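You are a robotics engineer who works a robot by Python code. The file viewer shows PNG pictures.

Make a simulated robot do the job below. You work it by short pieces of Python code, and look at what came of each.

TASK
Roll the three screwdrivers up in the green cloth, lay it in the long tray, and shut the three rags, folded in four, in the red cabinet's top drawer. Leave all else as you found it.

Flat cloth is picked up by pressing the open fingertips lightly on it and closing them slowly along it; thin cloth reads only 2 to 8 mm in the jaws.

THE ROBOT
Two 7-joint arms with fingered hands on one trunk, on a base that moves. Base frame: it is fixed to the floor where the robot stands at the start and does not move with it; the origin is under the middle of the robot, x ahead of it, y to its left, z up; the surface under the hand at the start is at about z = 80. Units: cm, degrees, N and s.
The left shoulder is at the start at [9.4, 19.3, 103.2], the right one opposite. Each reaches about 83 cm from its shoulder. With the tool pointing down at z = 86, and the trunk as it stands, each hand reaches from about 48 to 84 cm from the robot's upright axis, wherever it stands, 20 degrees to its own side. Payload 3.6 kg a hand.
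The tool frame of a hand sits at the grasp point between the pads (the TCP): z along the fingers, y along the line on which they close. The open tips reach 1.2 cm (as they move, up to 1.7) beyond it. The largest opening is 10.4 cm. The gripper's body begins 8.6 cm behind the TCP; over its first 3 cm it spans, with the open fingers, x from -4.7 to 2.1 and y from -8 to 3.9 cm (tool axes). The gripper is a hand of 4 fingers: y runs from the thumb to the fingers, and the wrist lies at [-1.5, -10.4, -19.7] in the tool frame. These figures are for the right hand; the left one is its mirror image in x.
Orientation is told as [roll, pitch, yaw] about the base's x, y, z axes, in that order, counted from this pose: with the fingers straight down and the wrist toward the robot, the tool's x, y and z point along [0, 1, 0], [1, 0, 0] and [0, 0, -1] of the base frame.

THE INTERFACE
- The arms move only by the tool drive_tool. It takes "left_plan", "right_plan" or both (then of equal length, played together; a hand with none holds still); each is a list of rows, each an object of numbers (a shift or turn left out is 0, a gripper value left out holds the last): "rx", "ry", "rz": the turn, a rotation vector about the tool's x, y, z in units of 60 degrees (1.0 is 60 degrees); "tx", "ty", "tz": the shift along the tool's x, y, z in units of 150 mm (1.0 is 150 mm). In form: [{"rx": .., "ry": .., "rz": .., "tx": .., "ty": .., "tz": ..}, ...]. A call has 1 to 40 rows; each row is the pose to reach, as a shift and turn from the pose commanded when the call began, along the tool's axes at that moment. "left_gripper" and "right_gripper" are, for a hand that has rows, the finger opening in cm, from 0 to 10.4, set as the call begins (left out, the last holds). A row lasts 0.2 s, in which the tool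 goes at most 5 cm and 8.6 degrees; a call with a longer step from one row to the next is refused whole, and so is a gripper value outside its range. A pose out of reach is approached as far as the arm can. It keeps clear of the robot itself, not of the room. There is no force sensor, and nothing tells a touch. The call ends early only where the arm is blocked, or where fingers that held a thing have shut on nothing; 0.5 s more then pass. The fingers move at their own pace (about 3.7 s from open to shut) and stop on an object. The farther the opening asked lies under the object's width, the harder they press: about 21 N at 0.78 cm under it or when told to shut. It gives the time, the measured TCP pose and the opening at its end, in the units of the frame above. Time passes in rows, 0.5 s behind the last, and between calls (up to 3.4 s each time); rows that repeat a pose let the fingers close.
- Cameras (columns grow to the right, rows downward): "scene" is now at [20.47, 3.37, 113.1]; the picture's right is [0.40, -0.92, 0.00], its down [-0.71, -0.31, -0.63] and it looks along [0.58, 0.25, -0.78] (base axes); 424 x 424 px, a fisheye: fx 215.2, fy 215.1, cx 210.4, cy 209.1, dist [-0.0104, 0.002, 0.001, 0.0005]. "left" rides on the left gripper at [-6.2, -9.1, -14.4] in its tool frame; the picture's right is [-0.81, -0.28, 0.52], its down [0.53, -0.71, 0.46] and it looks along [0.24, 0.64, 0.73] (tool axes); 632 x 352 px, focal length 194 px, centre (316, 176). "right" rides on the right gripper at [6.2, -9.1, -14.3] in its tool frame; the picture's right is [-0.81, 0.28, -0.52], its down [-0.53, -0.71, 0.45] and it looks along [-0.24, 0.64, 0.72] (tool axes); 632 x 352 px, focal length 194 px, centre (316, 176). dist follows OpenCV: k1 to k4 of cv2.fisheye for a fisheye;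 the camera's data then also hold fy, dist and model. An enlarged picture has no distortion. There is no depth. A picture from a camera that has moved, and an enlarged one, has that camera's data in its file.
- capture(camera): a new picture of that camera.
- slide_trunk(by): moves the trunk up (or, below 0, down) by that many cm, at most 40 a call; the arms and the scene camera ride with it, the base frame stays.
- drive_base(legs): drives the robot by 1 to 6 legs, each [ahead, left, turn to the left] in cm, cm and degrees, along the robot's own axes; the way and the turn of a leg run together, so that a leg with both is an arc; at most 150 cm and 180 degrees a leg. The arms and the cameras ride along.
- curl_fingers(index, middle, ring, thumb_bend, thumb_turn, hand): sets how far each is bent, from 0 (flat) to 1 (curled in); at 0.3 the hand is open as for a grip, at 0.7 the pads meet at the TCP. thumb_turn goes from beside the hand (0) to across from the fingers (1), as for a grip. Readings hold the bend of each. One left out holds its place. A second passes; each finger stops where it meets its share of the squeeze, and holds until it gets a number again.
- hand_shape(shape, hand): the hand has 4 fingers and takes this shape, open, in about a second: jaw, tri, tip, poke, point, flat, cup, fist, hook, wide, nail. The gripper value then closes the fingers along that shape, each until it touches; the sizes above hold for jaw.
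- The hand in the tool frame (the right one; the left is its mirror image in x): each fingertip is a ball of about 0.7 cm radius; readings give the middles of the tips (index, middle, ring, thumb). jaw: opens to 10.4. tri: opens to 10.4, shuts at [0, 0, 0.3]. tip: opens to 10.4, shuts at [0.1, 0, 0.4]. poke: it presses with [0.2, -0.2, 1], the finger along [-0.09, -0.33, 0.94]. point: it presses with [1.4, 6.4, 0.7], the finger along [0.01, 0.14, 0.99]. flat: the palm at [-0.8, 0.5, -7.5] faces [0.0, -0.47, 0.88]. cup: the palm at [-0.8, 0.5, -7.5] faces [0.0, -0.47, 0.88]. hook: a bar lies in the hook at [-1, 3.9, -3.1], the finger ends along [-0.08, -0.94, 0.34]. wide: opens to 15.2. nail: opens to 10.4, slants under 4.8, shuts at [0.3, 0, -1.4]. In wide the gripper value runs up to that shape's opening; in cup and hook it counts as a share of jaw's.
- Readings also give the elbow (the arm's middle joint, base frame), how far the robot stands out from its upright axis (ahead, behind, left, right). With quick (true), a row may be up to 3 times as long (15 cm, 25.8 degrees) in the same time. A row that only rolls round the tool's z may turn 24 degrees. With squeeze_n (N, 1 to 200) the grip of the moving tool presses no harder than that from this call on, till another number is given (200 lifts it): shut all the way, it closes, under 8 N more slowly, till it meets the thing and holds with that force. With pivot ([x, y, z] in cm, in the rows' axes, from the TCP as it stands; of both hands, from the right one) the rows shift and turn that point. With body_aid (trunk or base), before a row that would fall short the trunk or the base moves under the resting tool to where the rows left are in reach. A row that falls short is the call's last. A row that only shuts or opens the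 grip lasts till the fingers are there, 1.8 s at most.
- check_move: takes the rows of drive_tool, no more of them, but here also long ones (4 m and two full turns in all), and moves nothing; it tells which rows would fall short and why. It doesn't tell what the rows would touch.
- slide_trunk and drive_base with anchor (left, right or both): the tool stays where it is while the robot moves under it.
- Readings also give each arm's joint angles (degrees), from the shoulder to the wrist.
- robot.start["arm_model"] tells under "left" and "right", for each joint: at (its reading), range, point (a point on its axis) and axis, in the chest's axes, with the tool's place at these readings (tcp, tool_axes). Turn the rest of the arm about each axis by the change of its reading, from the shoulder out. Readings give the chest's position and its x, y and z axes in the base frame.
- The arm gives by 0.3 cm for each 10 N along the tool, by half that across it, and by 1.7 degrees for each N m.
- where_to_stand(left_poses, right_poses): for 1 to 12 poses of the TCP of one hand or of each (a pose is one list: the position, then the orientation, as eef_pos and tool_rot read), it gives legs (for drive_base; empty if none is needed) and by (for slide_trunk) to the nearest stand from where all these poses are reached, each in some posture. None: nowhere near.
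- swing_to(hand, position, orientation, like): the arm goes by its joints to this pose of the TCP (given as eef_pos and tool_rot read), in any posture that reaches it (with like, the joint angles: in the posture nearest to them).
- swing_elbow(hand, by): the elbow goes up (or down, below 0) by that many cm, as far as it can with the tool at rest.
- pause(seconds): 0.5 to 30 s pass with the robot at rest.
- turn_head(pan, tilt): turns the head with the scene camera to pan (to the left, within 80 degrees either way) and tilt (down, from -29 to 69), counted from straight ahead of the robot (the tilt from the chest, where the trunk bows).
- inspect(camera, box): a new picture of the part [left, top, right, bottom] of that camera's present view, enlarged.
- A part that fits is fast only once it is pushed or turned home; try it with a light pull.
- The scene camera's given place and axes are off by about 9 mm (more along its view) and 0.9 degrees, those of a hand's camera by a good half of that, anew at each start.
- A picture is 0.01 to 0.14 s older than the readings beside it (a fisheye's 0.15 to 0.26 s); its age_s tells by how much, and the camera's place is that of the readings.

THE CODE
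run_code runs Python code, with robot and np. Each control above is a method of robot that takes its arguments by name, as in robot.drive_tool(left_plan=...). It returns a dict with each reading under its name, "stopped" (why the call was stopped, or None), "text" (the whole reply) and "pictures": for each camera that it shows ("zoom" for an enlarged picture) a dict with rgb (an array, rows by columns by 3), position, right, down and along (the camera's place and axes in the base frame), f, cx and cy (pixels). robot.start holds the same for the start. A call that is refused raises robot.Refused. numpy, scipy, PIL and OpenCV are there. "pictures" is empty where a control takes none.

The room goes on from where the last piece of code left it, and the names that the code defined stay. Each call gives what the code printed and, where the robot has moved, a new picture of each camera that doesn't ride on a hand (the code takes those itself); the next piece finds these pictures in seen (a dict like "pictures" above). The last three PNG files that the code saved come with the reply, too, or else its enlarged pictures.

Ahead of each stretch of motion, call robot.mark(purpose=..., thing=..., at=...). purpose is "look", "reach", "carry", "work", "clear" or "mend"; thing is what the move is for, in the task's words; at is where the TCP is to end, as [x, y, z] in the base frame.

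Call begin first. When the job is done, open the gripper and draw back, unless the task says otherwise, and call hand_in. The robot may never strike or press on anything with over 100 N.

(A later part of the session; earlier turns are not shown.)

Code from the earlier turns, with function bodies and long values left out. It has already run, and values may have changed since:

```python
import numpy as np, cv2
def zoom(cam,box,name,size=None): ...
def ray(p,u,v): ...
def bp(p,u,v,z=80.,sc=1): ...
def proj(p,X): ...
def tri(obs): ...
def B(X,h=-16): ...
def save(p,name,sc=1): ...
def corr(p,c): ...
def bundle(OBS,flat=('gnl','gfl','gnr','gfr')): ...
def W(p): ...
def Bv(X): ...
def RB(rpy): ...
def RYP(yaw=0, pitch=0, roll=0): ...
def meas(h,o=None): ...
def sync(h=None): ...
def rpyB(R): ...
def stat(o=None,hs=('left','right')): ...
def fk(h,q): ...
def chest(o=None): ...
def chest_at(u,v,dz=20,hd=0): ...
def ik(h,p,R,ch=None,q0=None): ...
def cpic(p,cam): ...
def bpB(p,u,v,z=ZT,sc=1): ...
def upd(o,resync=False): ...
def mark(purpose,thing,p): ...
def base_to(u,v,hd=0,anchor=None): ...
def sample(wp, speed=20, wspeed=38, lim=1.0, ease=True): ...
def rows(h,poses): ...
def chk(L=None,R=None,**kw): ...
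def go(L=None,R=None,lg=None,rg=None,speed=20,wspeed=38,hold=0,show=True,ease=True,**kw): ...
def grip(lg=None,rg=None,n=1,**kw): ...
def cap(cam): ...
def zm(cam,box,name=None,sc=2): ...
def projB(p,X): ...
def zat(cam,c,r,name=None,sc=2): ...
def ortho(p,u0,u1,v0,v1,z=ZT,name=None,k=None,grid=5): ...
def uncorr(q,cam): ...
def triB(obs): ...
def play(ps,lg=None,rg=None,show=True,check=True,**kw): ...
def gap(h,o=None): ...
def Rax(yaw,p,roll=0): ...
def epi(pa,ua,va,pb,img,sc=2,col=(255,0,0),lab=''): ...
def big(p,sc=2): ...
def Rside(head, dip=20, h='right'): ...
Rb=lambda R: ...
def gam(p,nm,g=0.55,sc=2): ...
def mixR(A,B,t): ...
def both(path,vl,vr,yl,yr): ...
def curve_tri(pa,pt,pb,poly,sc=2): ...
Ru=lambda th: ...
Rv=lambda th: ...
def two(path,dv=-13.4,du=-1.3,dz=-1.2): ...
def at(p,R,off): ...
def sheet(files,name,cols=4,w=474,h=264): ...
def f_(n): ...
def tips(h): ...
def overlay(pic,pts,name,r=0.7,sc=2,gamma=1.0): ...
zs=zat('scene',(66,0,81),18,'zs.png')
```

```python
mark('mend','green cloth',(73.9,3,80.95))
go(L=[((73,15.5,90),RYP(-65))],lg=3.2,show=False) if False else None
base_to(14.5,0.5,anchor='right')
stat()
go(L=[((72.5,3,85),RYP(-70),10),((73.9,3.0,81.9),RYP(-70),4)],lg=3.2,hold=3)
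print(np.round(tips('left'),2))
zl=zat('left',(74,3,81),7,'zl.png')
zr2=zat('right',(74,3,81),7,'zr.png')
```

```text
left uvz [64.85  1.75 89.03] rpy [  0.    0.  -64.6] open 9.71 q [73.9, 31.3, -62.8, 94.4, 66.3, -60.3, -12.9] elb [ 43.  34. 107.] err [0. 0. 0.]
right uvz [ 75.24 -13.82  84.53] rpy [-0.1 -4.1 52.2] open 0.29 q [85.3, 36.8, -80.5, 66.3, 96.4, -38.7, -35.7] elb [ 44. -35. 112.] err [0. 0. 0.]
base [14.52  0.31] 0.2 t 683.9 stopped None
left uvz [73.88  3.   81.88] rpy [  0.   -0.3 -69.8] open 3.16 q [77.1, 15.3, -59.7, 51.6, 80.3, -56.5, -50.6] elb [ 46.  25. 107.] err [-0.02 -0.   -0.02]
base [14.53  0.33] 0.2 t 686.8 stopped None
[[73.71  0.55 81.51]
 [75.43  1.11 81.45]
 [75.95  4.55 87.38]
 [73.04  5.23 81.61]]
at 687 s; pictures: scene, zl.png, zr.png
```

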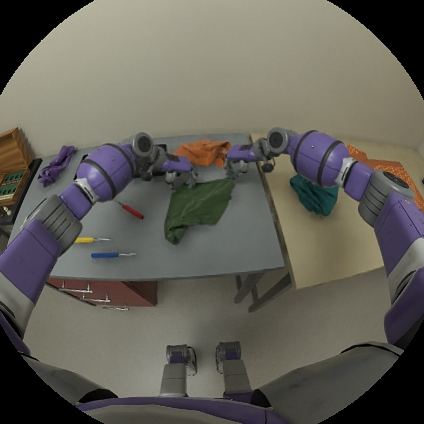

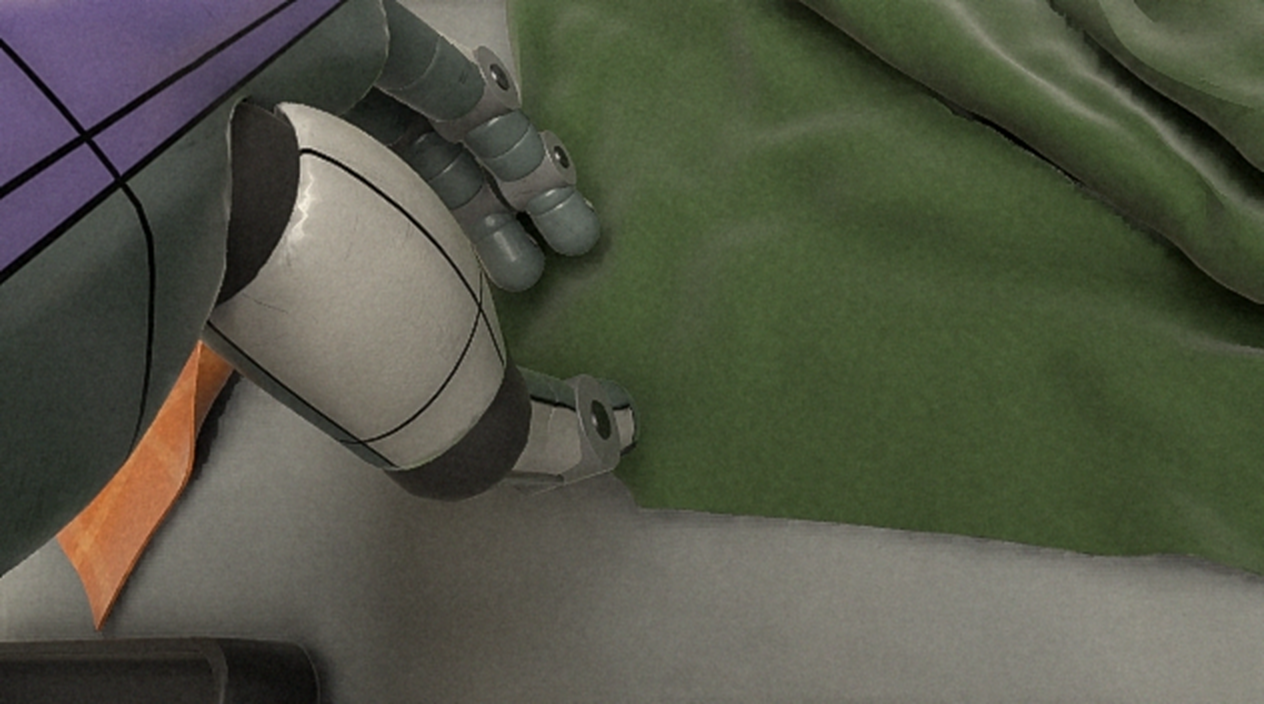

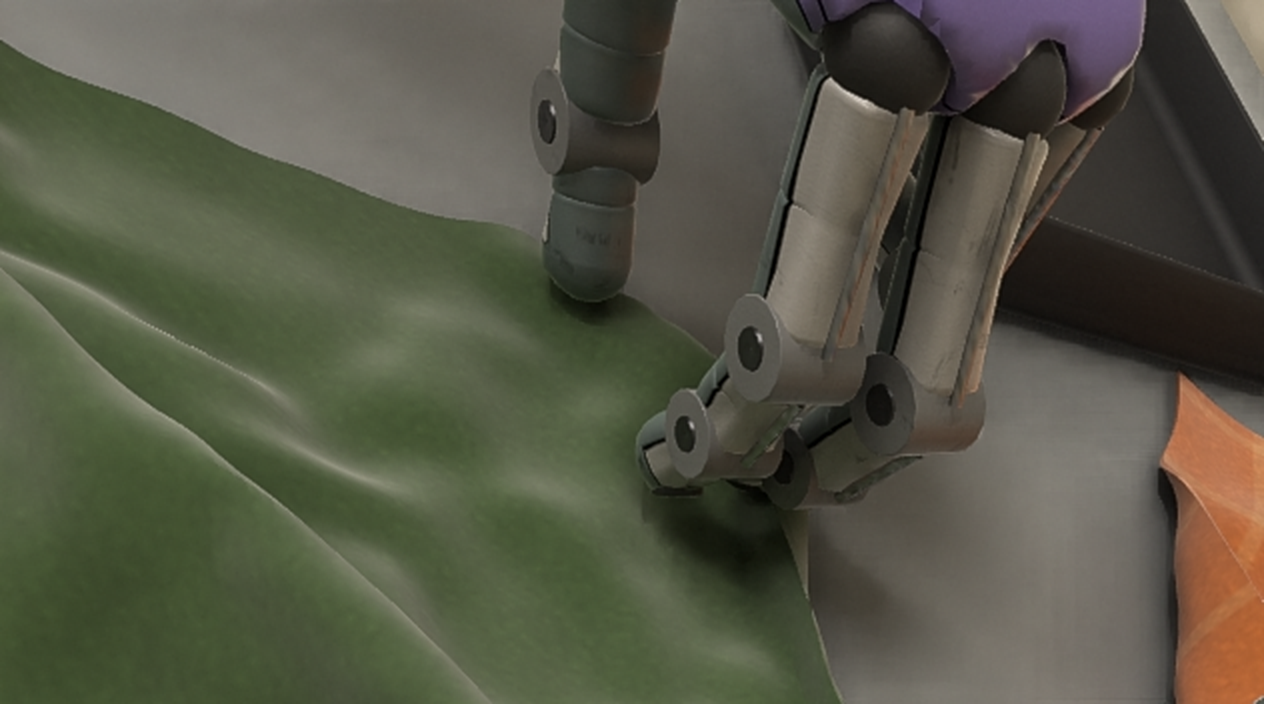

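```python
go(L=[((73.9,3.0,81.0),RYP(-70),3)],R=[((75.2,-12.8,84),RYP(53,-4))],show=False)
grip(lg=0,squeeze_n=20)
print(gap('left'))
go(L=[((72.5,4,87),RYP(-70,-3),10),((62,6,101),RYP(-62,-12)),((55,6.5,112),RYP(-55,-20))],
   R=[((73.5,-12,87.5),RYP(55,-4),10),((62,-11,101),RYP(55,-12)),((55,-11,112),RYP(55,-20))])
print(gap('left'),gap('right'))
zs=zat('scene',(55,-2,100),20,'zs.png')
l=cap('left'); save(l,'l.png',2); r=cap('right'); save(r,'r.png',2)
```

```text
left uvz [73.98  2.87 81.33] rpy [  0.1  -0.5 -69.9] open 0.0 q [76.9, 14.5, -59.3, 49.8, 80.6, -55.9, -52.1] elb [ 46.  25. 107.] err [ 0.08 -0.13  0.33]
base [14.53  0.33] 0.2 t 690.2 stopped None
[1.12 1.07]
left uvz [ 54.84   6.37 111.98] rpy [ -0.2 -20.2 -55.2] open 0.0 q [76.9, 57.3, -40.7, 137.7, 74.4, -60.8, 18.0] elb [ 36.  45. 114.] err [-0.16 -0.13 -0.02]
right uvz [ 54.91 -10.72 111.96] rpy [ -0.1 -20.3  55. ] open 0.26 q [100.5, 75.7, -68.8, 136.5, 88.0, -42.0, 8.5] elb [ 30. -49. 122.] err [-0.09  0.28 -0.04]
base [14.53  0.33] 0.2 t 693.3 stopped None
[1.42 1.18] [1.12 0.47]
at 695 s; pictures: scene, zs.png, l.png, r.png
```

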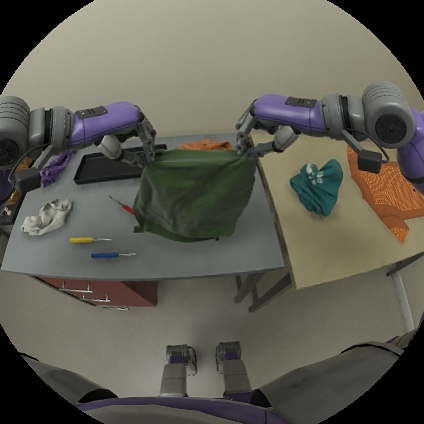

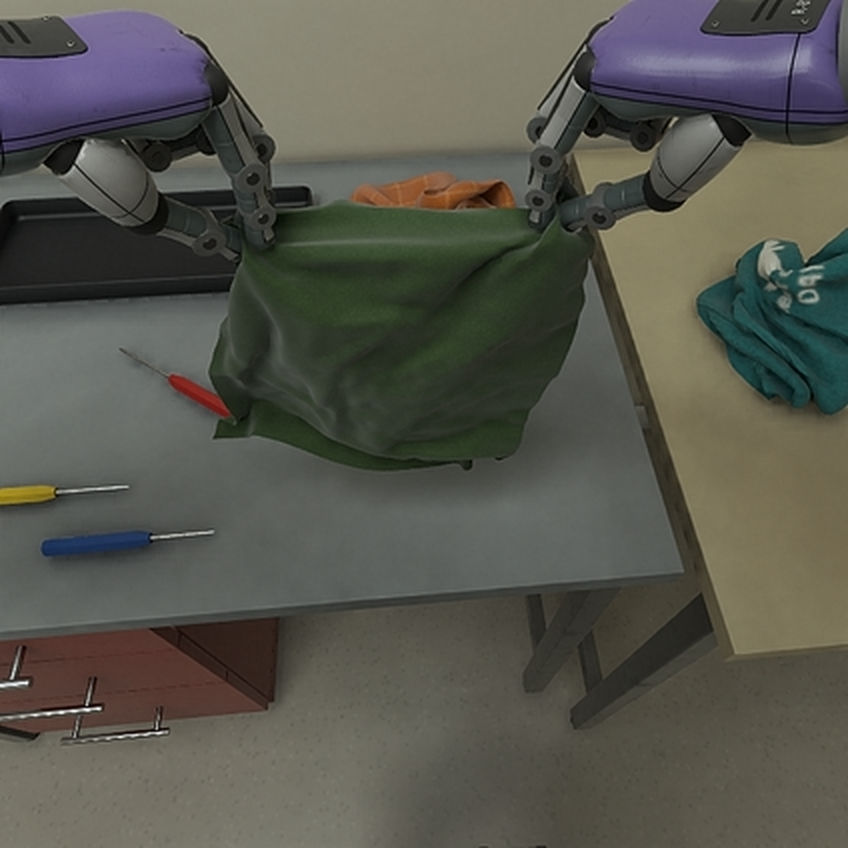

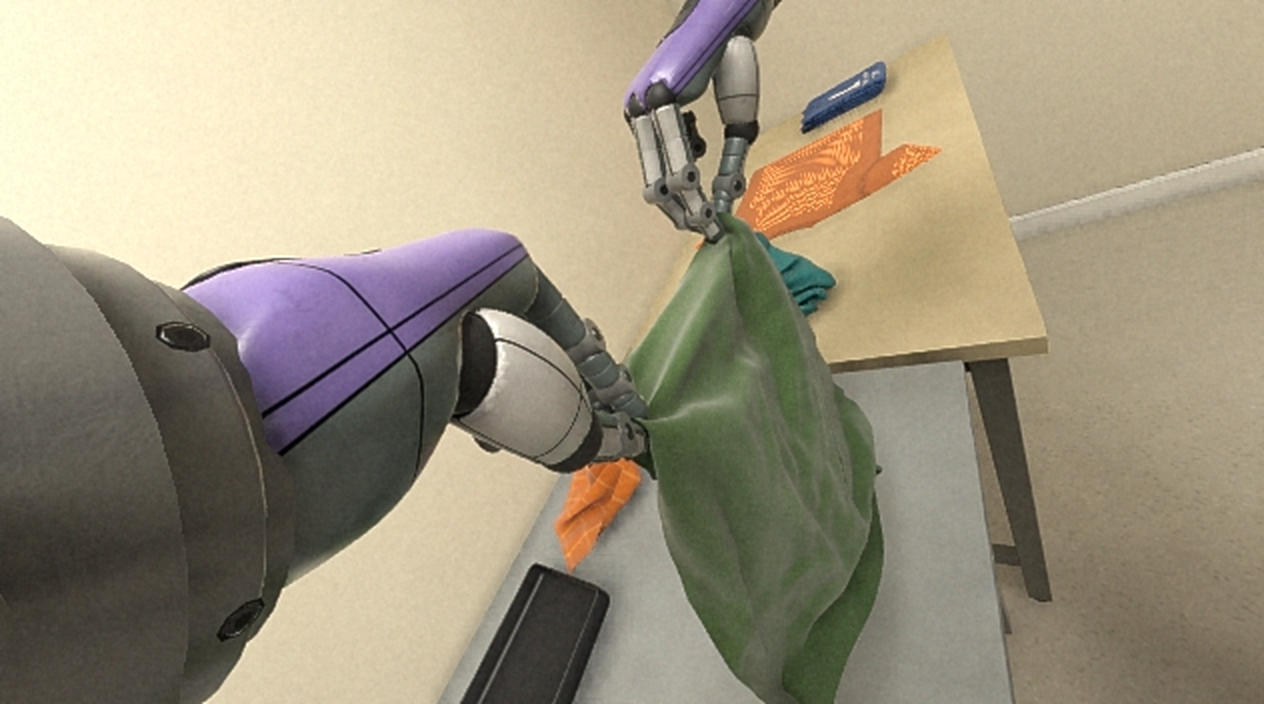

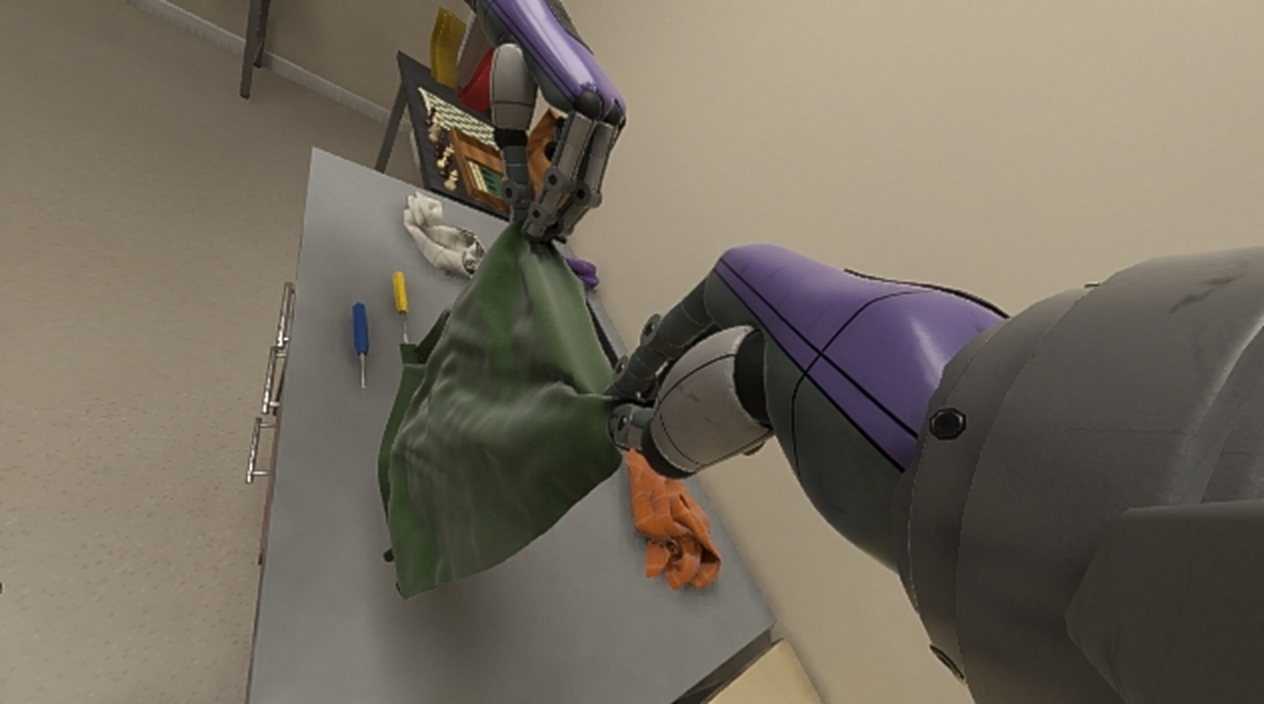

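```python
mark('mend','green cloth',(75.5,-2,81.7))
path=[(48,110,-15,52,16),(50,106.5,-14,54,12),(58.5,98.5,-10,58,12),(66,91,-6,60,12),(72,85,-3,62,12),(75.5,81.7,0,64,8)]
go(L=[((u,6.2,z),RYP(-y-4,p),s) for u,z,p,y,s in path],R=[((u,-10.6,z),RYP(y,p),s) for u,z,p,y,s in path])
print(gap('left'),gap('right'))
zs=zat('scene',(62,-2,81),20,'zs.png')
ortho(zs,44,82,-20,16,z=80.3,name='o1.png',grid=2)
```

```text
left hand would fall short: row 2, 3, 4 (row 2: joint 4 at its end (1 is at the shoulder); short by 2.8 cm and 2.0 degrees; another posture of the arm reaches the last pose; with body_aid the robot looks for a place from which the rows are in reach)
right hand would fall short: row 2, 3, 4 (row 2: joint 4 at its end (1 is at the shoulder); short by 2.5 cm and 2.0 degrees; another posture of the arm reaches the last pose; with body_aid the robot looks for a place from which the rows are in reach)
left fingertips at the last pose, as now bent (base frame): [[73.9, -15.3, 81.3], [75.2, -15.0, 81.2], [76.9, -14.1, 88.3], [74.4, -13.9, 81.3]]
right fingertips at the last pose, as now bent (base frame): [[69.8, -29.5, 81.2], [70.7, -31.1, 81.5], [71.3, -32.8, 88.3], [69.5, -30.7, 81.7]]
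Traceback (most recent call last):
  File "code196", line 3, in <module>
    go(L=[((u,6.2,z),RYP(-y-4,p),s) for u,z,p,y,s in path],R=[((u,-10.6,z),RYP(y,p),s) for u,z,p,y,s in path])
    ~~^^^^^^^^^^^^^^^^^^^^^^^^^^^^^^^^^^^^^^^^^^^^^^^^^^^^^^^^^^^^^^^^^^^^^^^^^^^^^^^^^^^^^^^^^^^^^^^^^^^^^^^^
  File "code11", line 69, in go
    return play(ps,lg,rg,show,**kw)
  File "code28", line 7, in play
    if 'fall short' in t or 'every row is in reach' not in t: print(t); raise RuntimeError('check failed, nothing moved')
                                                                        ^^^^^^^^^^^^^^^^^^^^^^^^^^^^^^^^^^^^^^^^^^^^^^^^^
RuntimeError: check failed, nothing moved
at 696 s; pictures: scene
```

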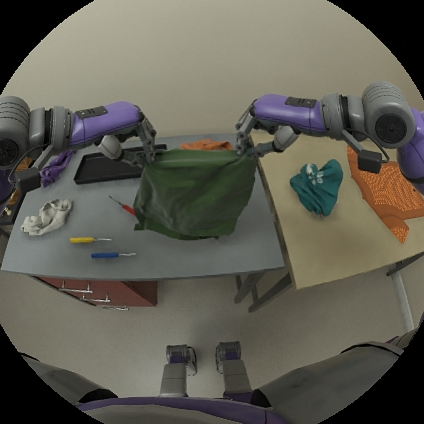

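```python
path=[(48.5,109.5,-6,76,16),(50.5,106.3,-5,74,12),(58.5,98.5,-4,70,12),(66,91,-3,68,12),(72,85,-1,66,12),(75.5,81.7,0,66,8)]
go(L=[((u,6.2,z),RYP(-y-3,p),s) for u,z,p,y,s in path],R=[((u,-10.6,z),RYP(y,p),s) for u,z,p,y,s in path])
print(gap('left'),gap('right'))
zs=zat('scene',(62,-2,81),20,'zs.png')
ortho(zs,44,82,-20,16,z=80.3,name='o1.png',grid=2)
```

```text
left uvz [75.47  6.05 81.77] rpy [ -0.3  -0.5 -69.1] open 0.0 q [78.4, 15.1, -56.9, 44.6, 83.2, -58.1, -57.7] elb [ 46.  25. 107.] err [-0.03 -0.15  0.07]
right uvz [ 75.48 -10.32  81.84] rpy [ 0.2 -0.2 65.9] open 0.26 q [84.7, 24.4, -77.0, 48.6, 102.4, -50.0, -57.3] elb [ 46. -29. 110.] err [-0.02  0.28  0.14]
base [14.52  0.33] 0.2 t 704.1 stopped None
[1.42 1.18] [0.94 0.4 ]
at 704 s; pictures: scene, zs.png, o1.png
```

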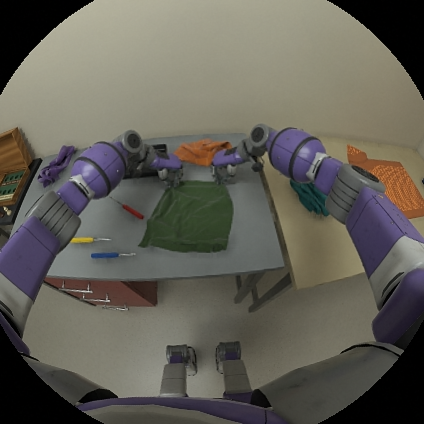

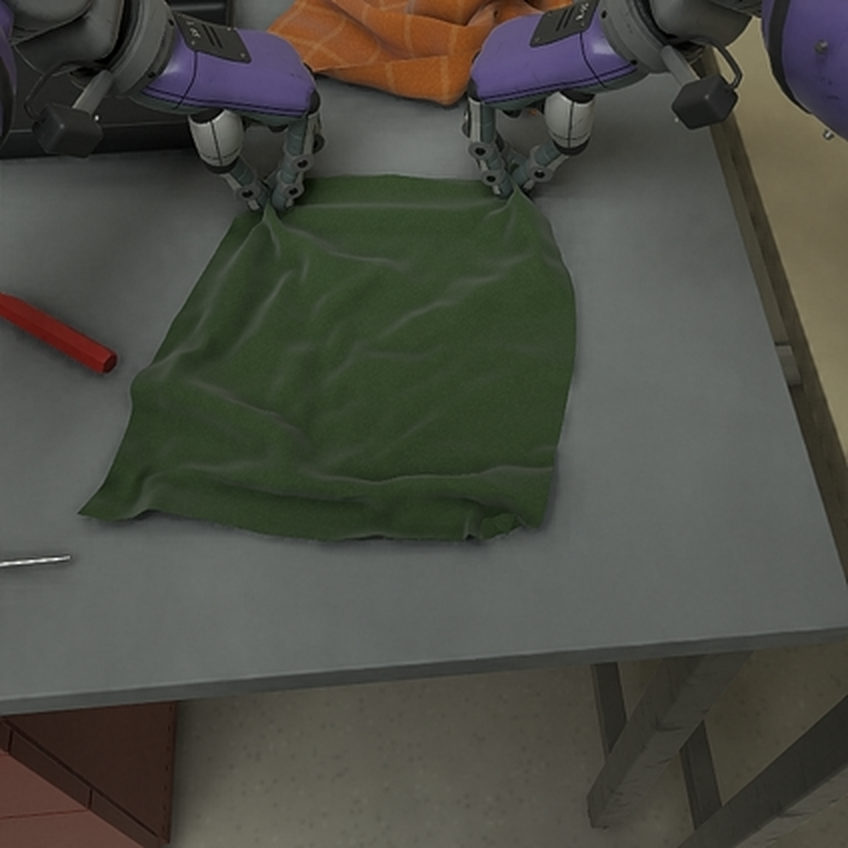

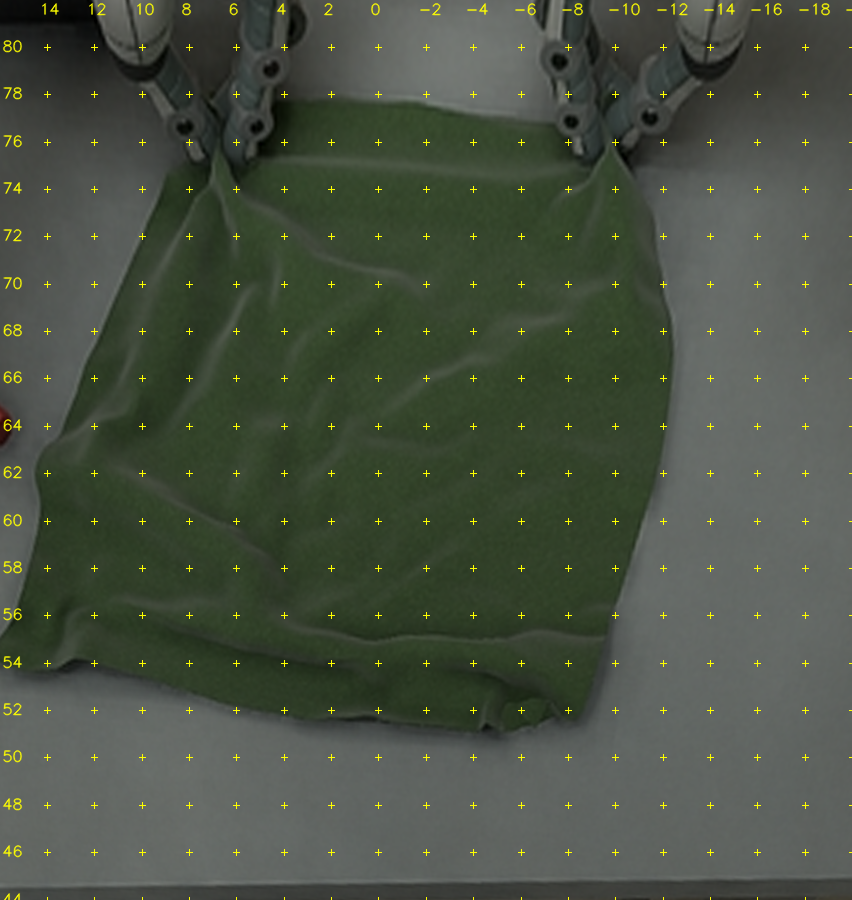

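```python
mark('clear','green cloth',(74,-2,88))
go(L=[((75.8,7.0,81.35),RYP(-69),3)],R=[((75.8,-11.2,81.35),RYP(66),3)],lg=3.4,rg=3.4,squeeze_n=200,hold=4,show=False)
mark('reach','blue screwdriver',(52,25,83))
go(L=[((75,8,86),RYP(-65),10),((64,19,89),RYP(-30)),((54,24.5,85),RYP(0))],R=[((75.5,-12,86),RYP(64),10),((68,-17,90),RYP(45)),((62,-18,91),RYP(30))])
upd(robot.hand_shape(shape='nail',hand='left'))
zs=zat('scene',(62,6,81),24,'zs.png')
ortho(zs,44,82,-18,42,z=80.4,name='o1.png',grid=2)
zr2=zm('right',[0,40,460,330],'zr.png')
```

```text
left uvz [54.08 24.58 85.  ] rpy [-0.1  0.1 -0.1] open 3.42 q [38.3, 68.4, -48.8, 129.4, 20.5, -62.1, 65.3] elb [ 25.  48. 111.] err [0.08 0.08 0.  ]
right uvz [ 62.05 -17.85  90.95] rpy [-0.1 -0.3 29.9] open 3.36 q [87.0, 63.5, -84.6, 116.6, 52.4, -47.0, 33.7] elb [ 35. -46. 117.] err [ 0.05  0.15 -0.05]
base [14.52  0.33] 0.2 t 709.2 stopped None
at 710 s; pictures: scene, zs.png, o1.png, zr.png
```

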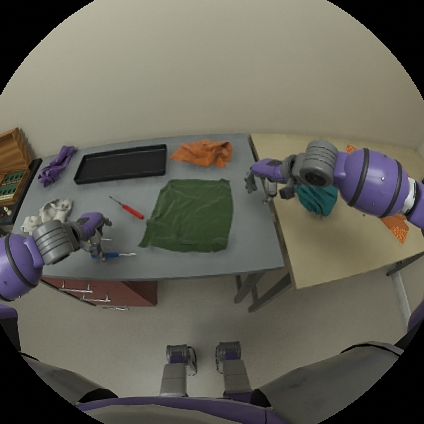

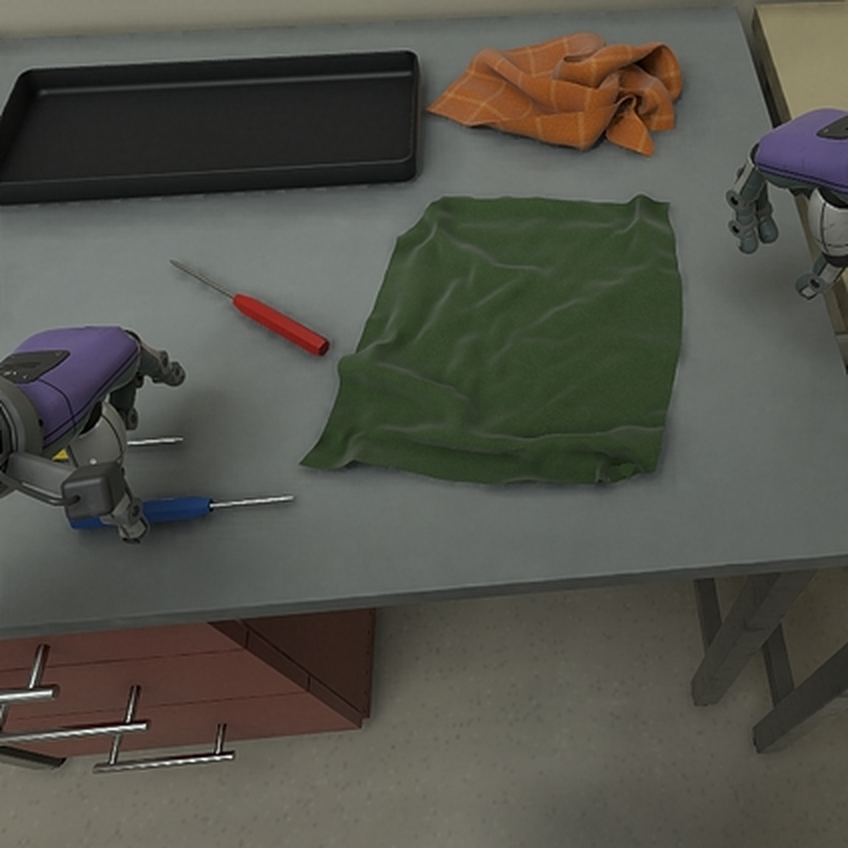

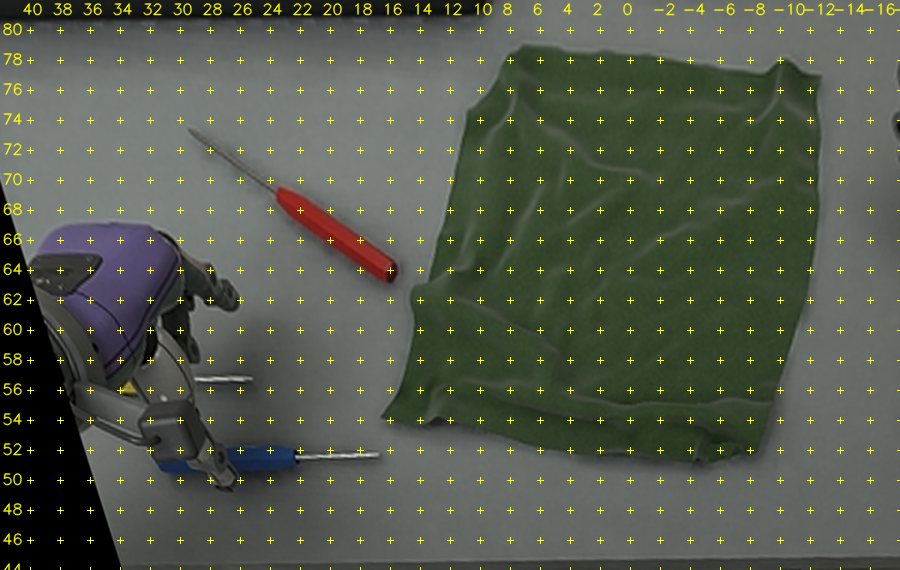

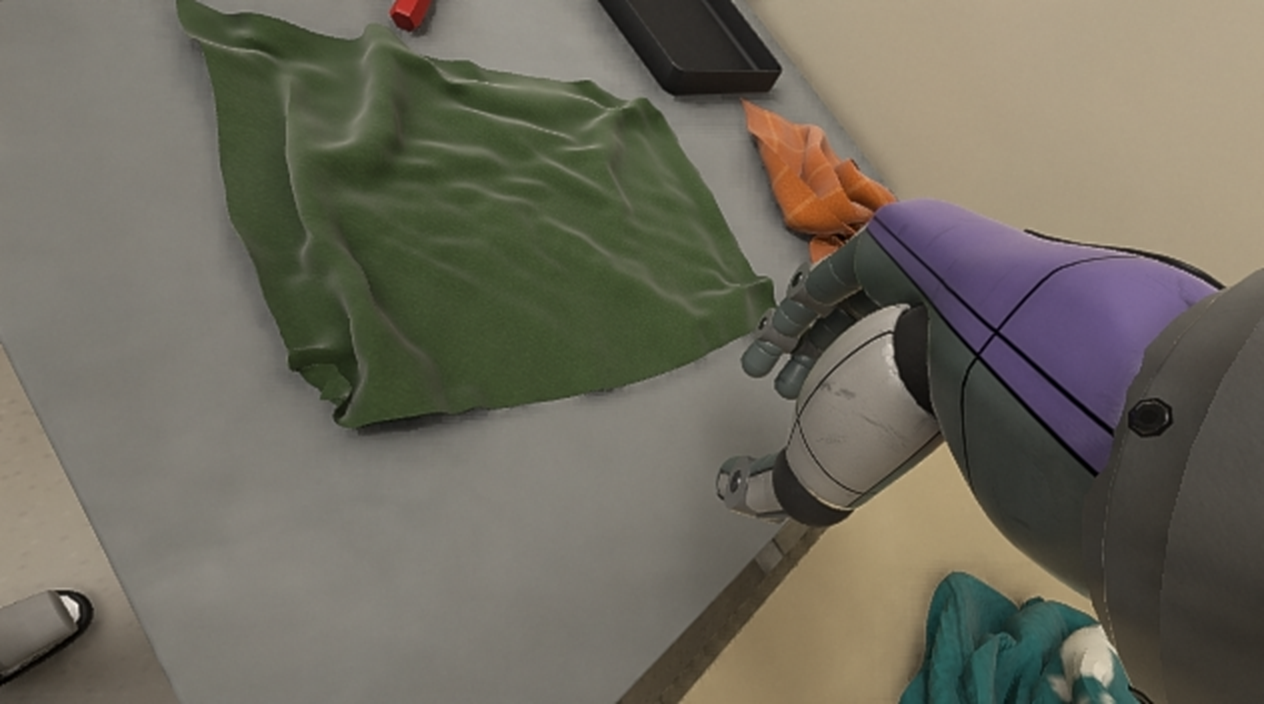

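```python
zl=zat('left',(53,24,81),10,'zl.png')
zs=zat('scene',(58,24,81),14,'zs.png')
```

```text
at 710 s; pictures: zl.png, zs.png
```

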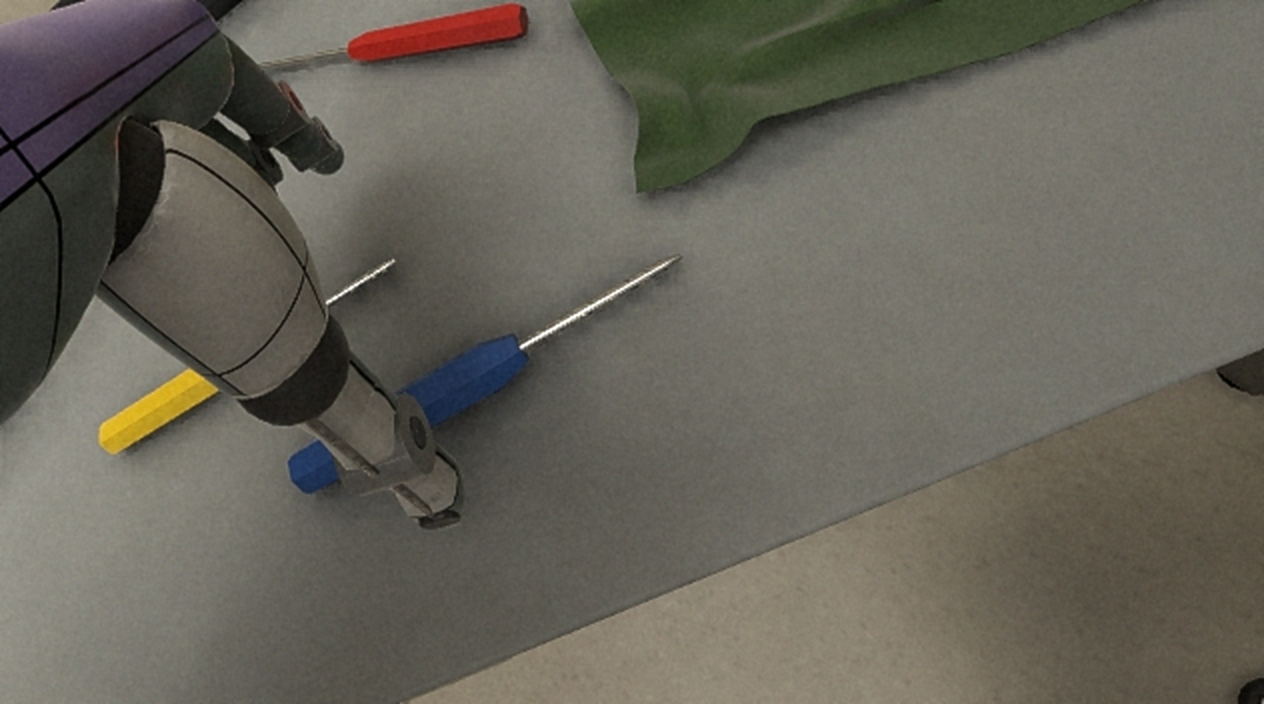

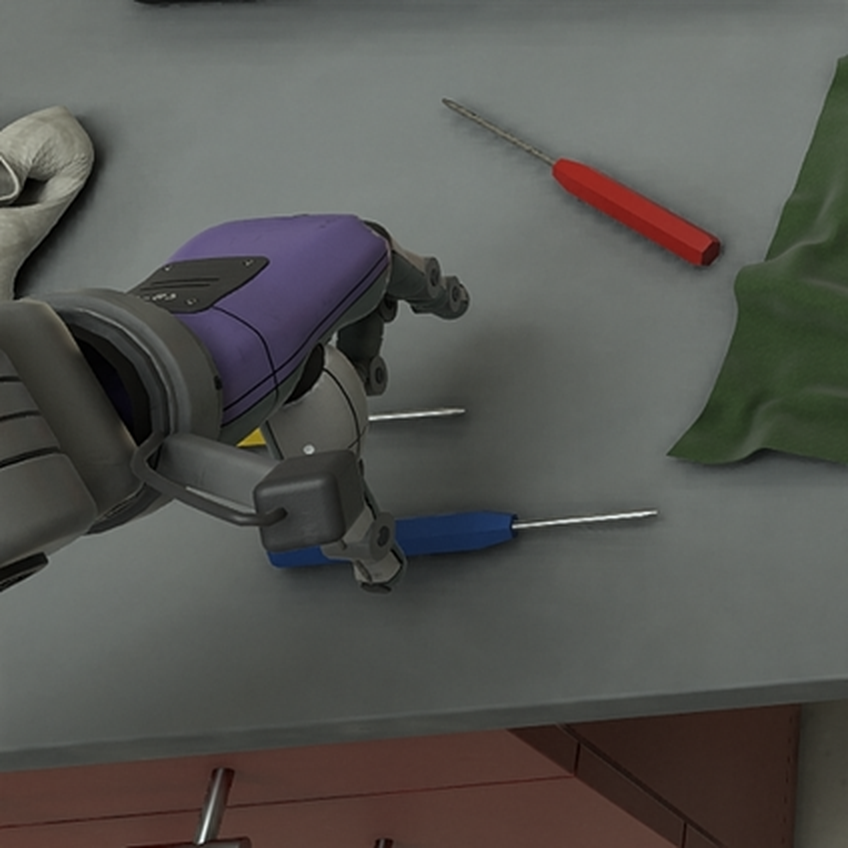

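```python
for nm,pl_,ps_ in [('b neck',(522,347),(514,526)),('b tip',(681,257),(657,513)),('y tip',(395,262),(465,412)),('r neck',(349,50),(556,165)),('r butt',(524,21),(711,253))]:
    print(nm,np.round(bpB(zl,*pl_,80.92,2),2),np.round(bpB(zs,*ps_,80.92,2),2),triB([(zl,*pl_,2),(zs,*ps_,2)]))
print('b butt',np.round(bpB(zl,298,476,80.92,2),2)); print('y butt',np.round(bpB(zl,106,440,80.92,2),2)); print('r tip',np.round(bpB(zs,443,100,80.92,2),2))
```

```text
b neck [51.34 21.71 80.92] [51.27 21.96 80.92] (array([50.93, 21.54, 81.87]), [0.06, 0.06])
b tip [51.51 16.3  80.92] [51.4  16.49 80.92] (array([51.3 , 16.35, 81.32]), [0.06, 0.06])
y tip [56.44 24.66 80.92] [56.38 24.83 80.92] (array([55.88, 24.37, 81.84]), [0.03, 0.03])
r neck [68.77 22.99 80.92] [68.7  23.18 80.92] (array([68.43, 22.97, 81.23]), [0.07, 0.07])
r butt [63.37 15.54 80.92] [63.4  15.64 80.92] (array([63.29, 15.57, 81.05]), [0.04, 0.04])
b butt [51.01 30.74 80.92]
y butt [56.25 40.26 80.92]
r tip [72.9  29.09 80.92]
at 710 s; pictures: none, as the robot has not moved
```

```python
mark('reach','blue screwdriver',(51.2,25.6,79.1))
go(L=[((51.6,25.5,83),RYP(1.6),5),((51.2,25.6,81.5),RYP(1.6),3)],lg=2.8,hold=4,show=False)
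go(L=[((51.2,25.6,79.15),RYP(1.6),5)],show=False)
grip(lg=0,squeeze_n=5); print(gap('left'))
mark('carry','blue screwdriver',(59.27,5.3,79.7))
go(L=[((51.4,25.4,81.5),RYP(1.6),5),((54,19,84),RYP(-2),14),((58.5,7.5,83.5),RYP(-7),14),((59.27,5.3,81.2),RYP(-8),6)])
print(gap('left'))
zl=zat('left',(59,3,81),10,'zl.png')
zr2=zat('right',(59,3,81),12,'zr.png')
```

```text
left uvz [51.29 25.62 79.27] rpy [-0.2 -0.1  1.5] open 1.42 q [30.9, 67.9, -52.8, 125.0, 8.1, -55.5, 73.4] elb [ 24.  48. 110.] err [0.09 0.02 0.12]
base [14.52  0.33] 0.2 t 715.3 stopped None
[2.71 1.12]
left uvz [59.28  5.32 81.16] rpy [ 0.1  0.  -8. ] open 1.25 q [51.9, 31.0, -62.2, 111.6, 9.9, -76.5, 58.1] elb [ 35.  33. 100.] err [ 0.01  0.02 -0.04]
base [14.52  0.33] 0.2 t 718.6 stopped None
[2.72 1.18]
at 719 s; pictures: scene, zl.png, zr.png
```

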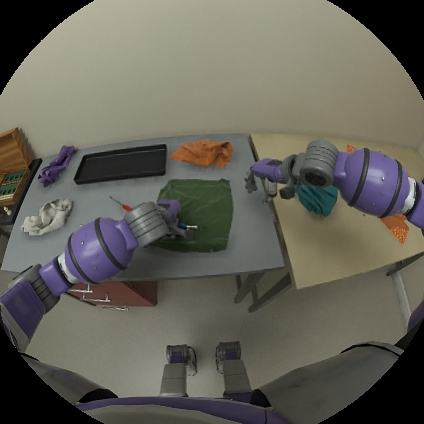

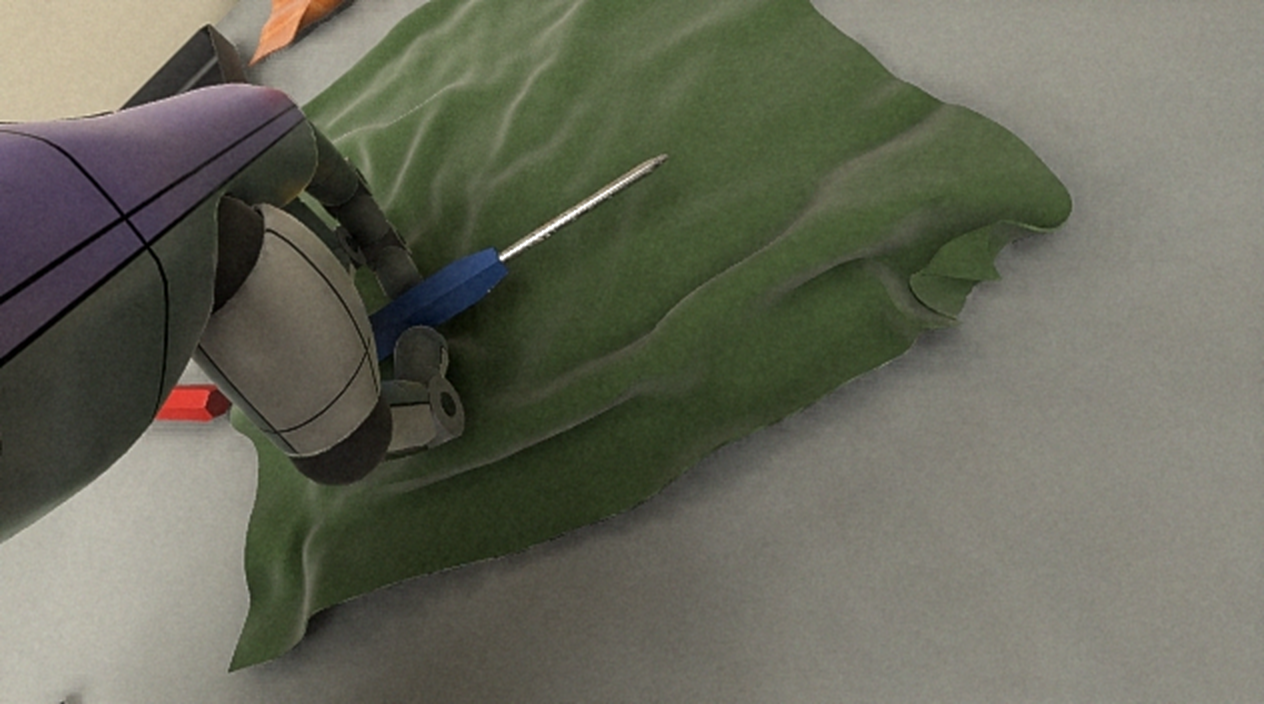

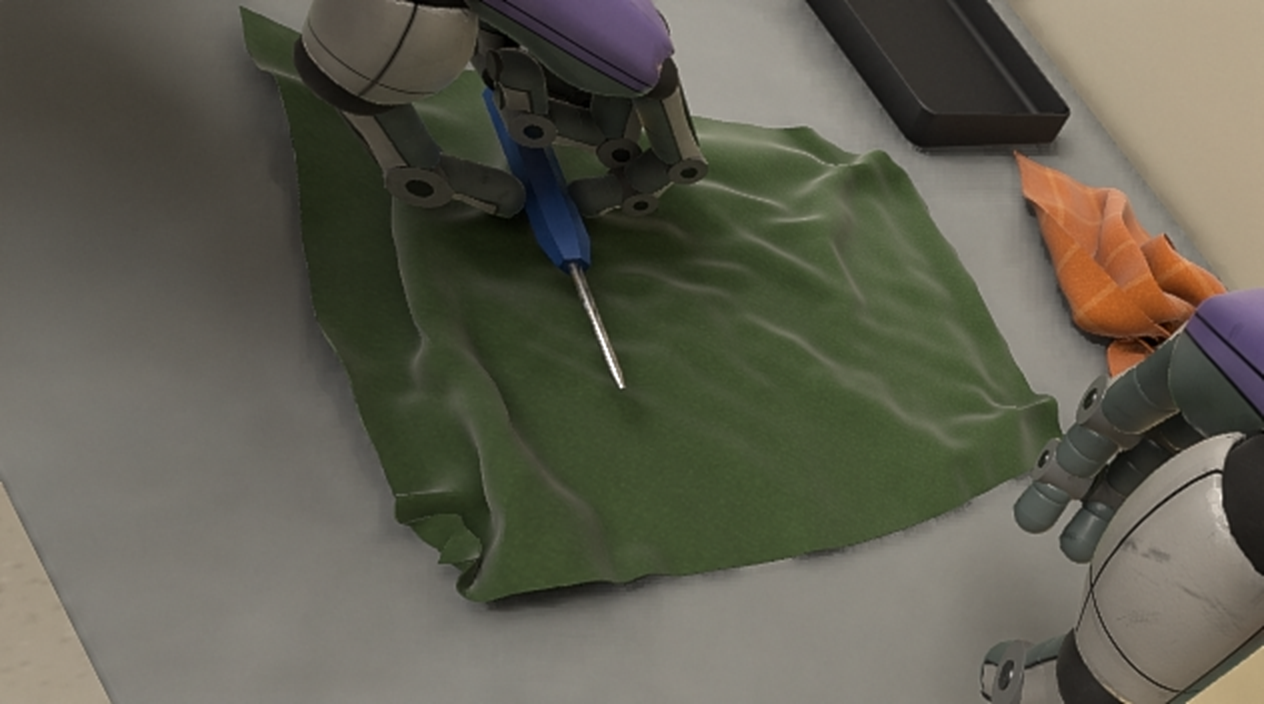

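```python
go(L=[((59.27,5.3,79.7),RYP(-8),4)],show=False)
go(L=[((59.27,5.3,79.7),RYP(-8))],lg=2.7,squeeze_n=200,hold=2,show=False)
mark('reach','red screwdriver',(66.85,20.5,79.15))
go(L=[((59.3,5.4,82.5),RYP(-8),8),((63,13,85),RYP(-22)),((66.85,20.5,83),RYP(-35.4),12),((66.85,20.5,81.3),RYP(-35.4),6)])
T=tips('left')
zl=zat('left',(66.7,20.3,81),7,'zl.png'); overlay(zl,[T[0]-[0,0,2.1],T[3]-[0,0,2.1],(66.68,20.25,80.92)],'zl.png')
zs=zat('scene',(59,3,81),14,'zs.png')
zr2=zat('right',(59,3,81),12,'zr.png')
```

```text
left uvz [66.89 20.57 81.27] rpy [  0.1  -0.1 -35.4] open 2.75 q [62.2, 50.8, -60.0, 91.8, 60.1, -42.7, 0.1] elb [ 35.  42. 108.] err [ 0.04  0.07 -0.03]
base [14.53  0.33] 0.2 t 723.7 stopped None
at 724 s; pictures: scene, zl.png, zs.png, zr.png
```

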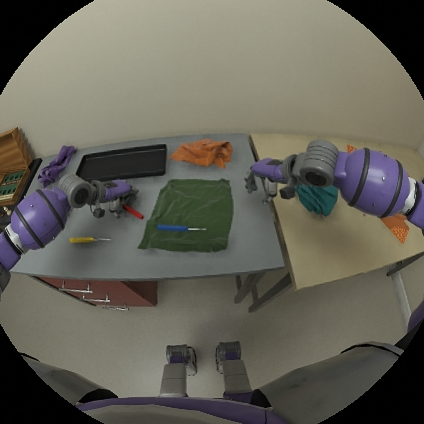

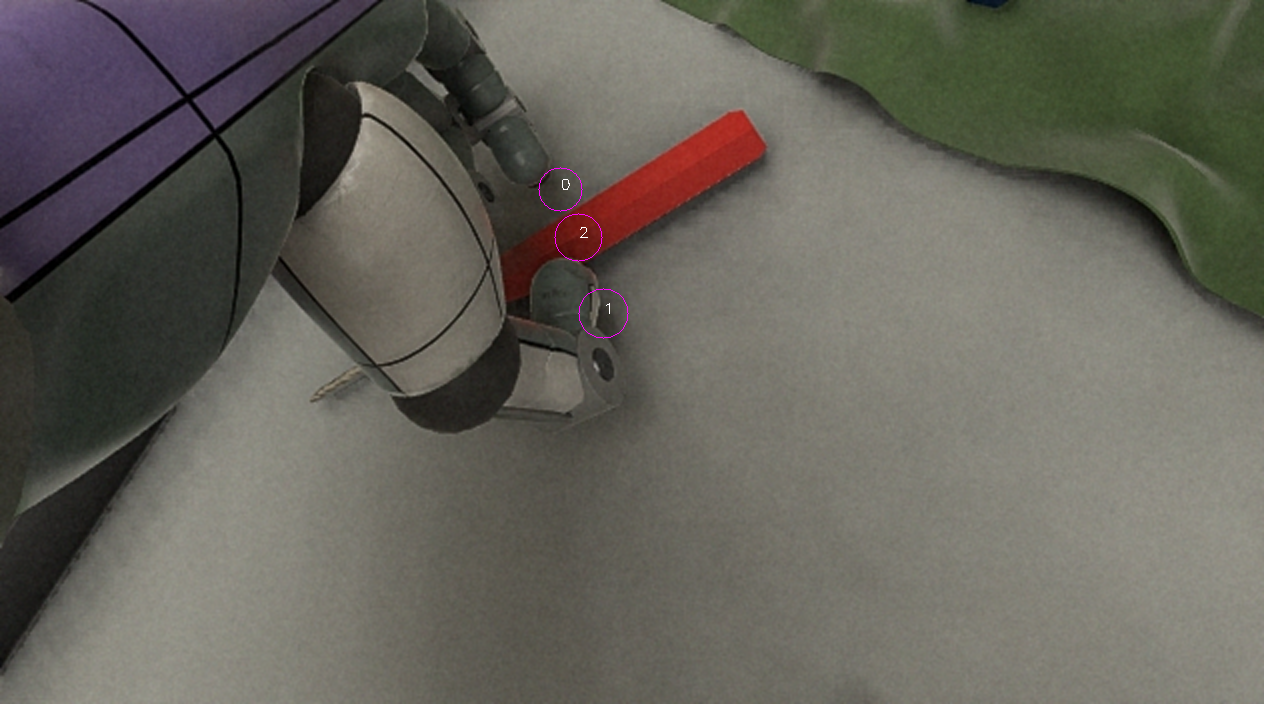

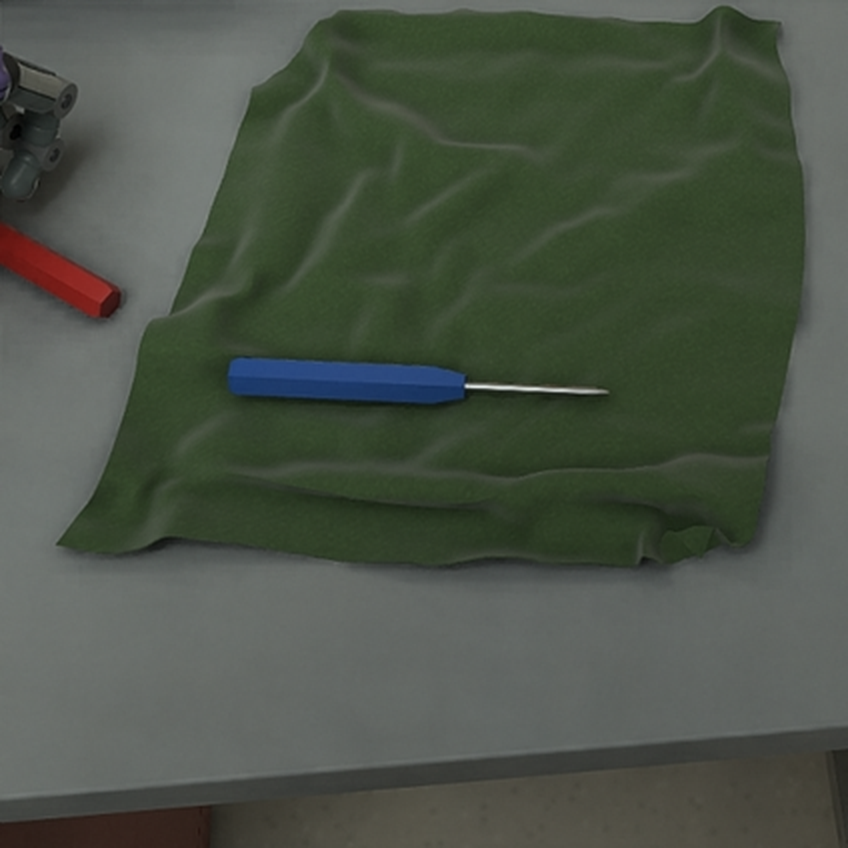

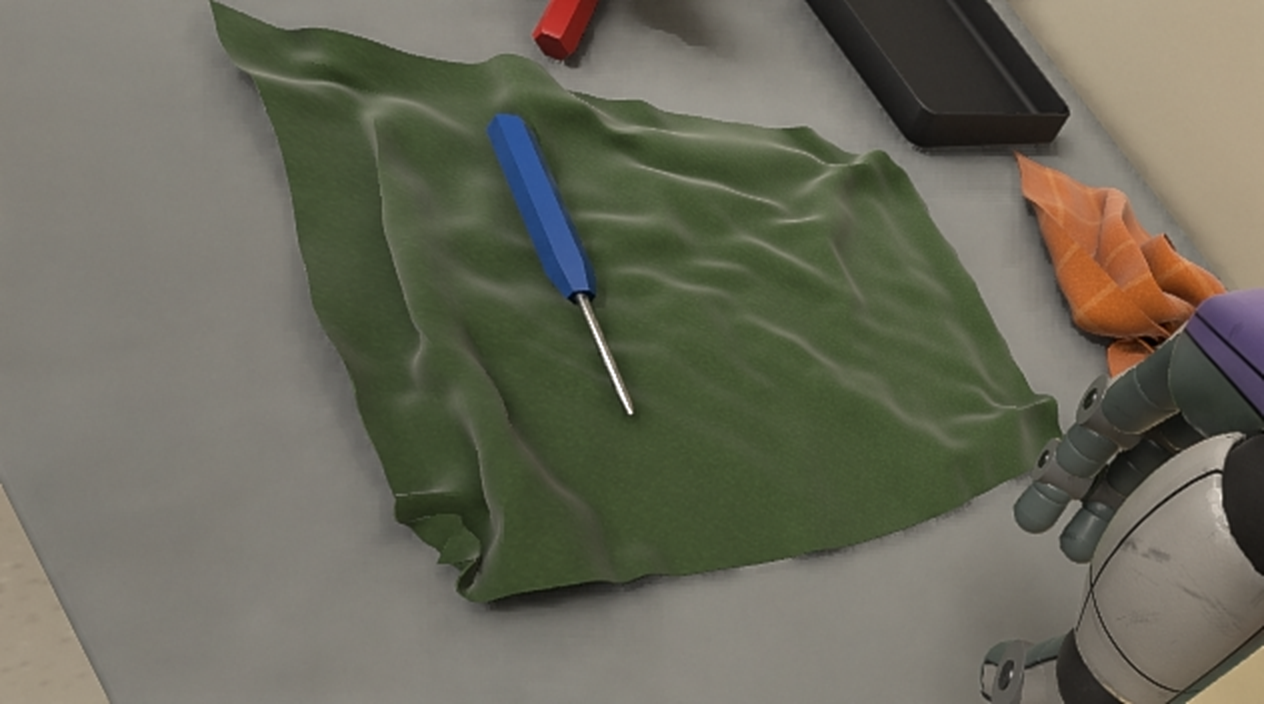

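```python
bn=triB([(zs,465,386,2),(zr2,582,298,2)]); bt=triB([(zs,608,392,2),(zr2,631,414,2)]); print(bn,bt)
print(np.round(bpB(zs,228,377,81.1,2),2), np.round(bpB(zs,465,386,81.05,2),2),np.round(bpB(zs,608,392,81.05,2),2))
print('edges',np.round(bpB(zs,135,372,80.4,2),2),np.round(bpB(zs,785,390,80.3,2),2))
go(L=[((66.85,20.5,79.15),RYP(-35.4),5)],show=False)
grip(lg=0,squeeze_n=5); print(gap('left'))
mark('carry','red screwdriver',(59.6,-1.4,80.6))
go(L=[((66.8,20.4,81.8),RYP(-35.4),5),((65,13,84.5),RYP(-25),14),((60.5,0.5,84.5),RYP(-10),14),((59.7,-1.4,82.6),RYP(-8),6)])
print(gap('left'))
zl=zat('left',(59,1,81),10,'zl.png')
zr2=zat('right',(59,1,81),10,'zr.png')
zs2=zat('scene',(59,3,81),14,'zs.png')
```

```text
(array([58.73,  1.77, 80.68]), [0.08, 0.08]) (array([58.03, -3.71, 80.74]), [0.09, 0.09])
[59.63 10.78 81.1 ] [58.61  1.77 81.05] [57.95 -3.66 81.05]
edges [60.52 14.55 80.4 ] [ 57.96 -10.54  80.3 ]
left uvz [67.02 20.52 79.31] rpy [  0.1  -0.4 -35.3] open 1.33 q [60.9, 49.1, -60.4, 88.6, 59.8, -40.3, -1.5] elb [ 35.  41. 107.] err [0.17 0.02 0.16]
base [14.53  0.33] 0.2 t 726.2 stopped None
[2.75 1.19]
left uvz [59.76 -1.33 82.56] rpy [ 0.   0.1 -8. ] open 1.19 q [55.8, 19.9, -65.0, 106.4, 7.7, -82.7, 59.5] elb [38. 28. 99.] err [ 0.06  0.07 -0.04]
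base [14.53  0.33] 0.2 t 729.4 stopped None
[2.65 1.21]
at 729 s; pictures: scene, zl.png, zr.png, zs.png
```

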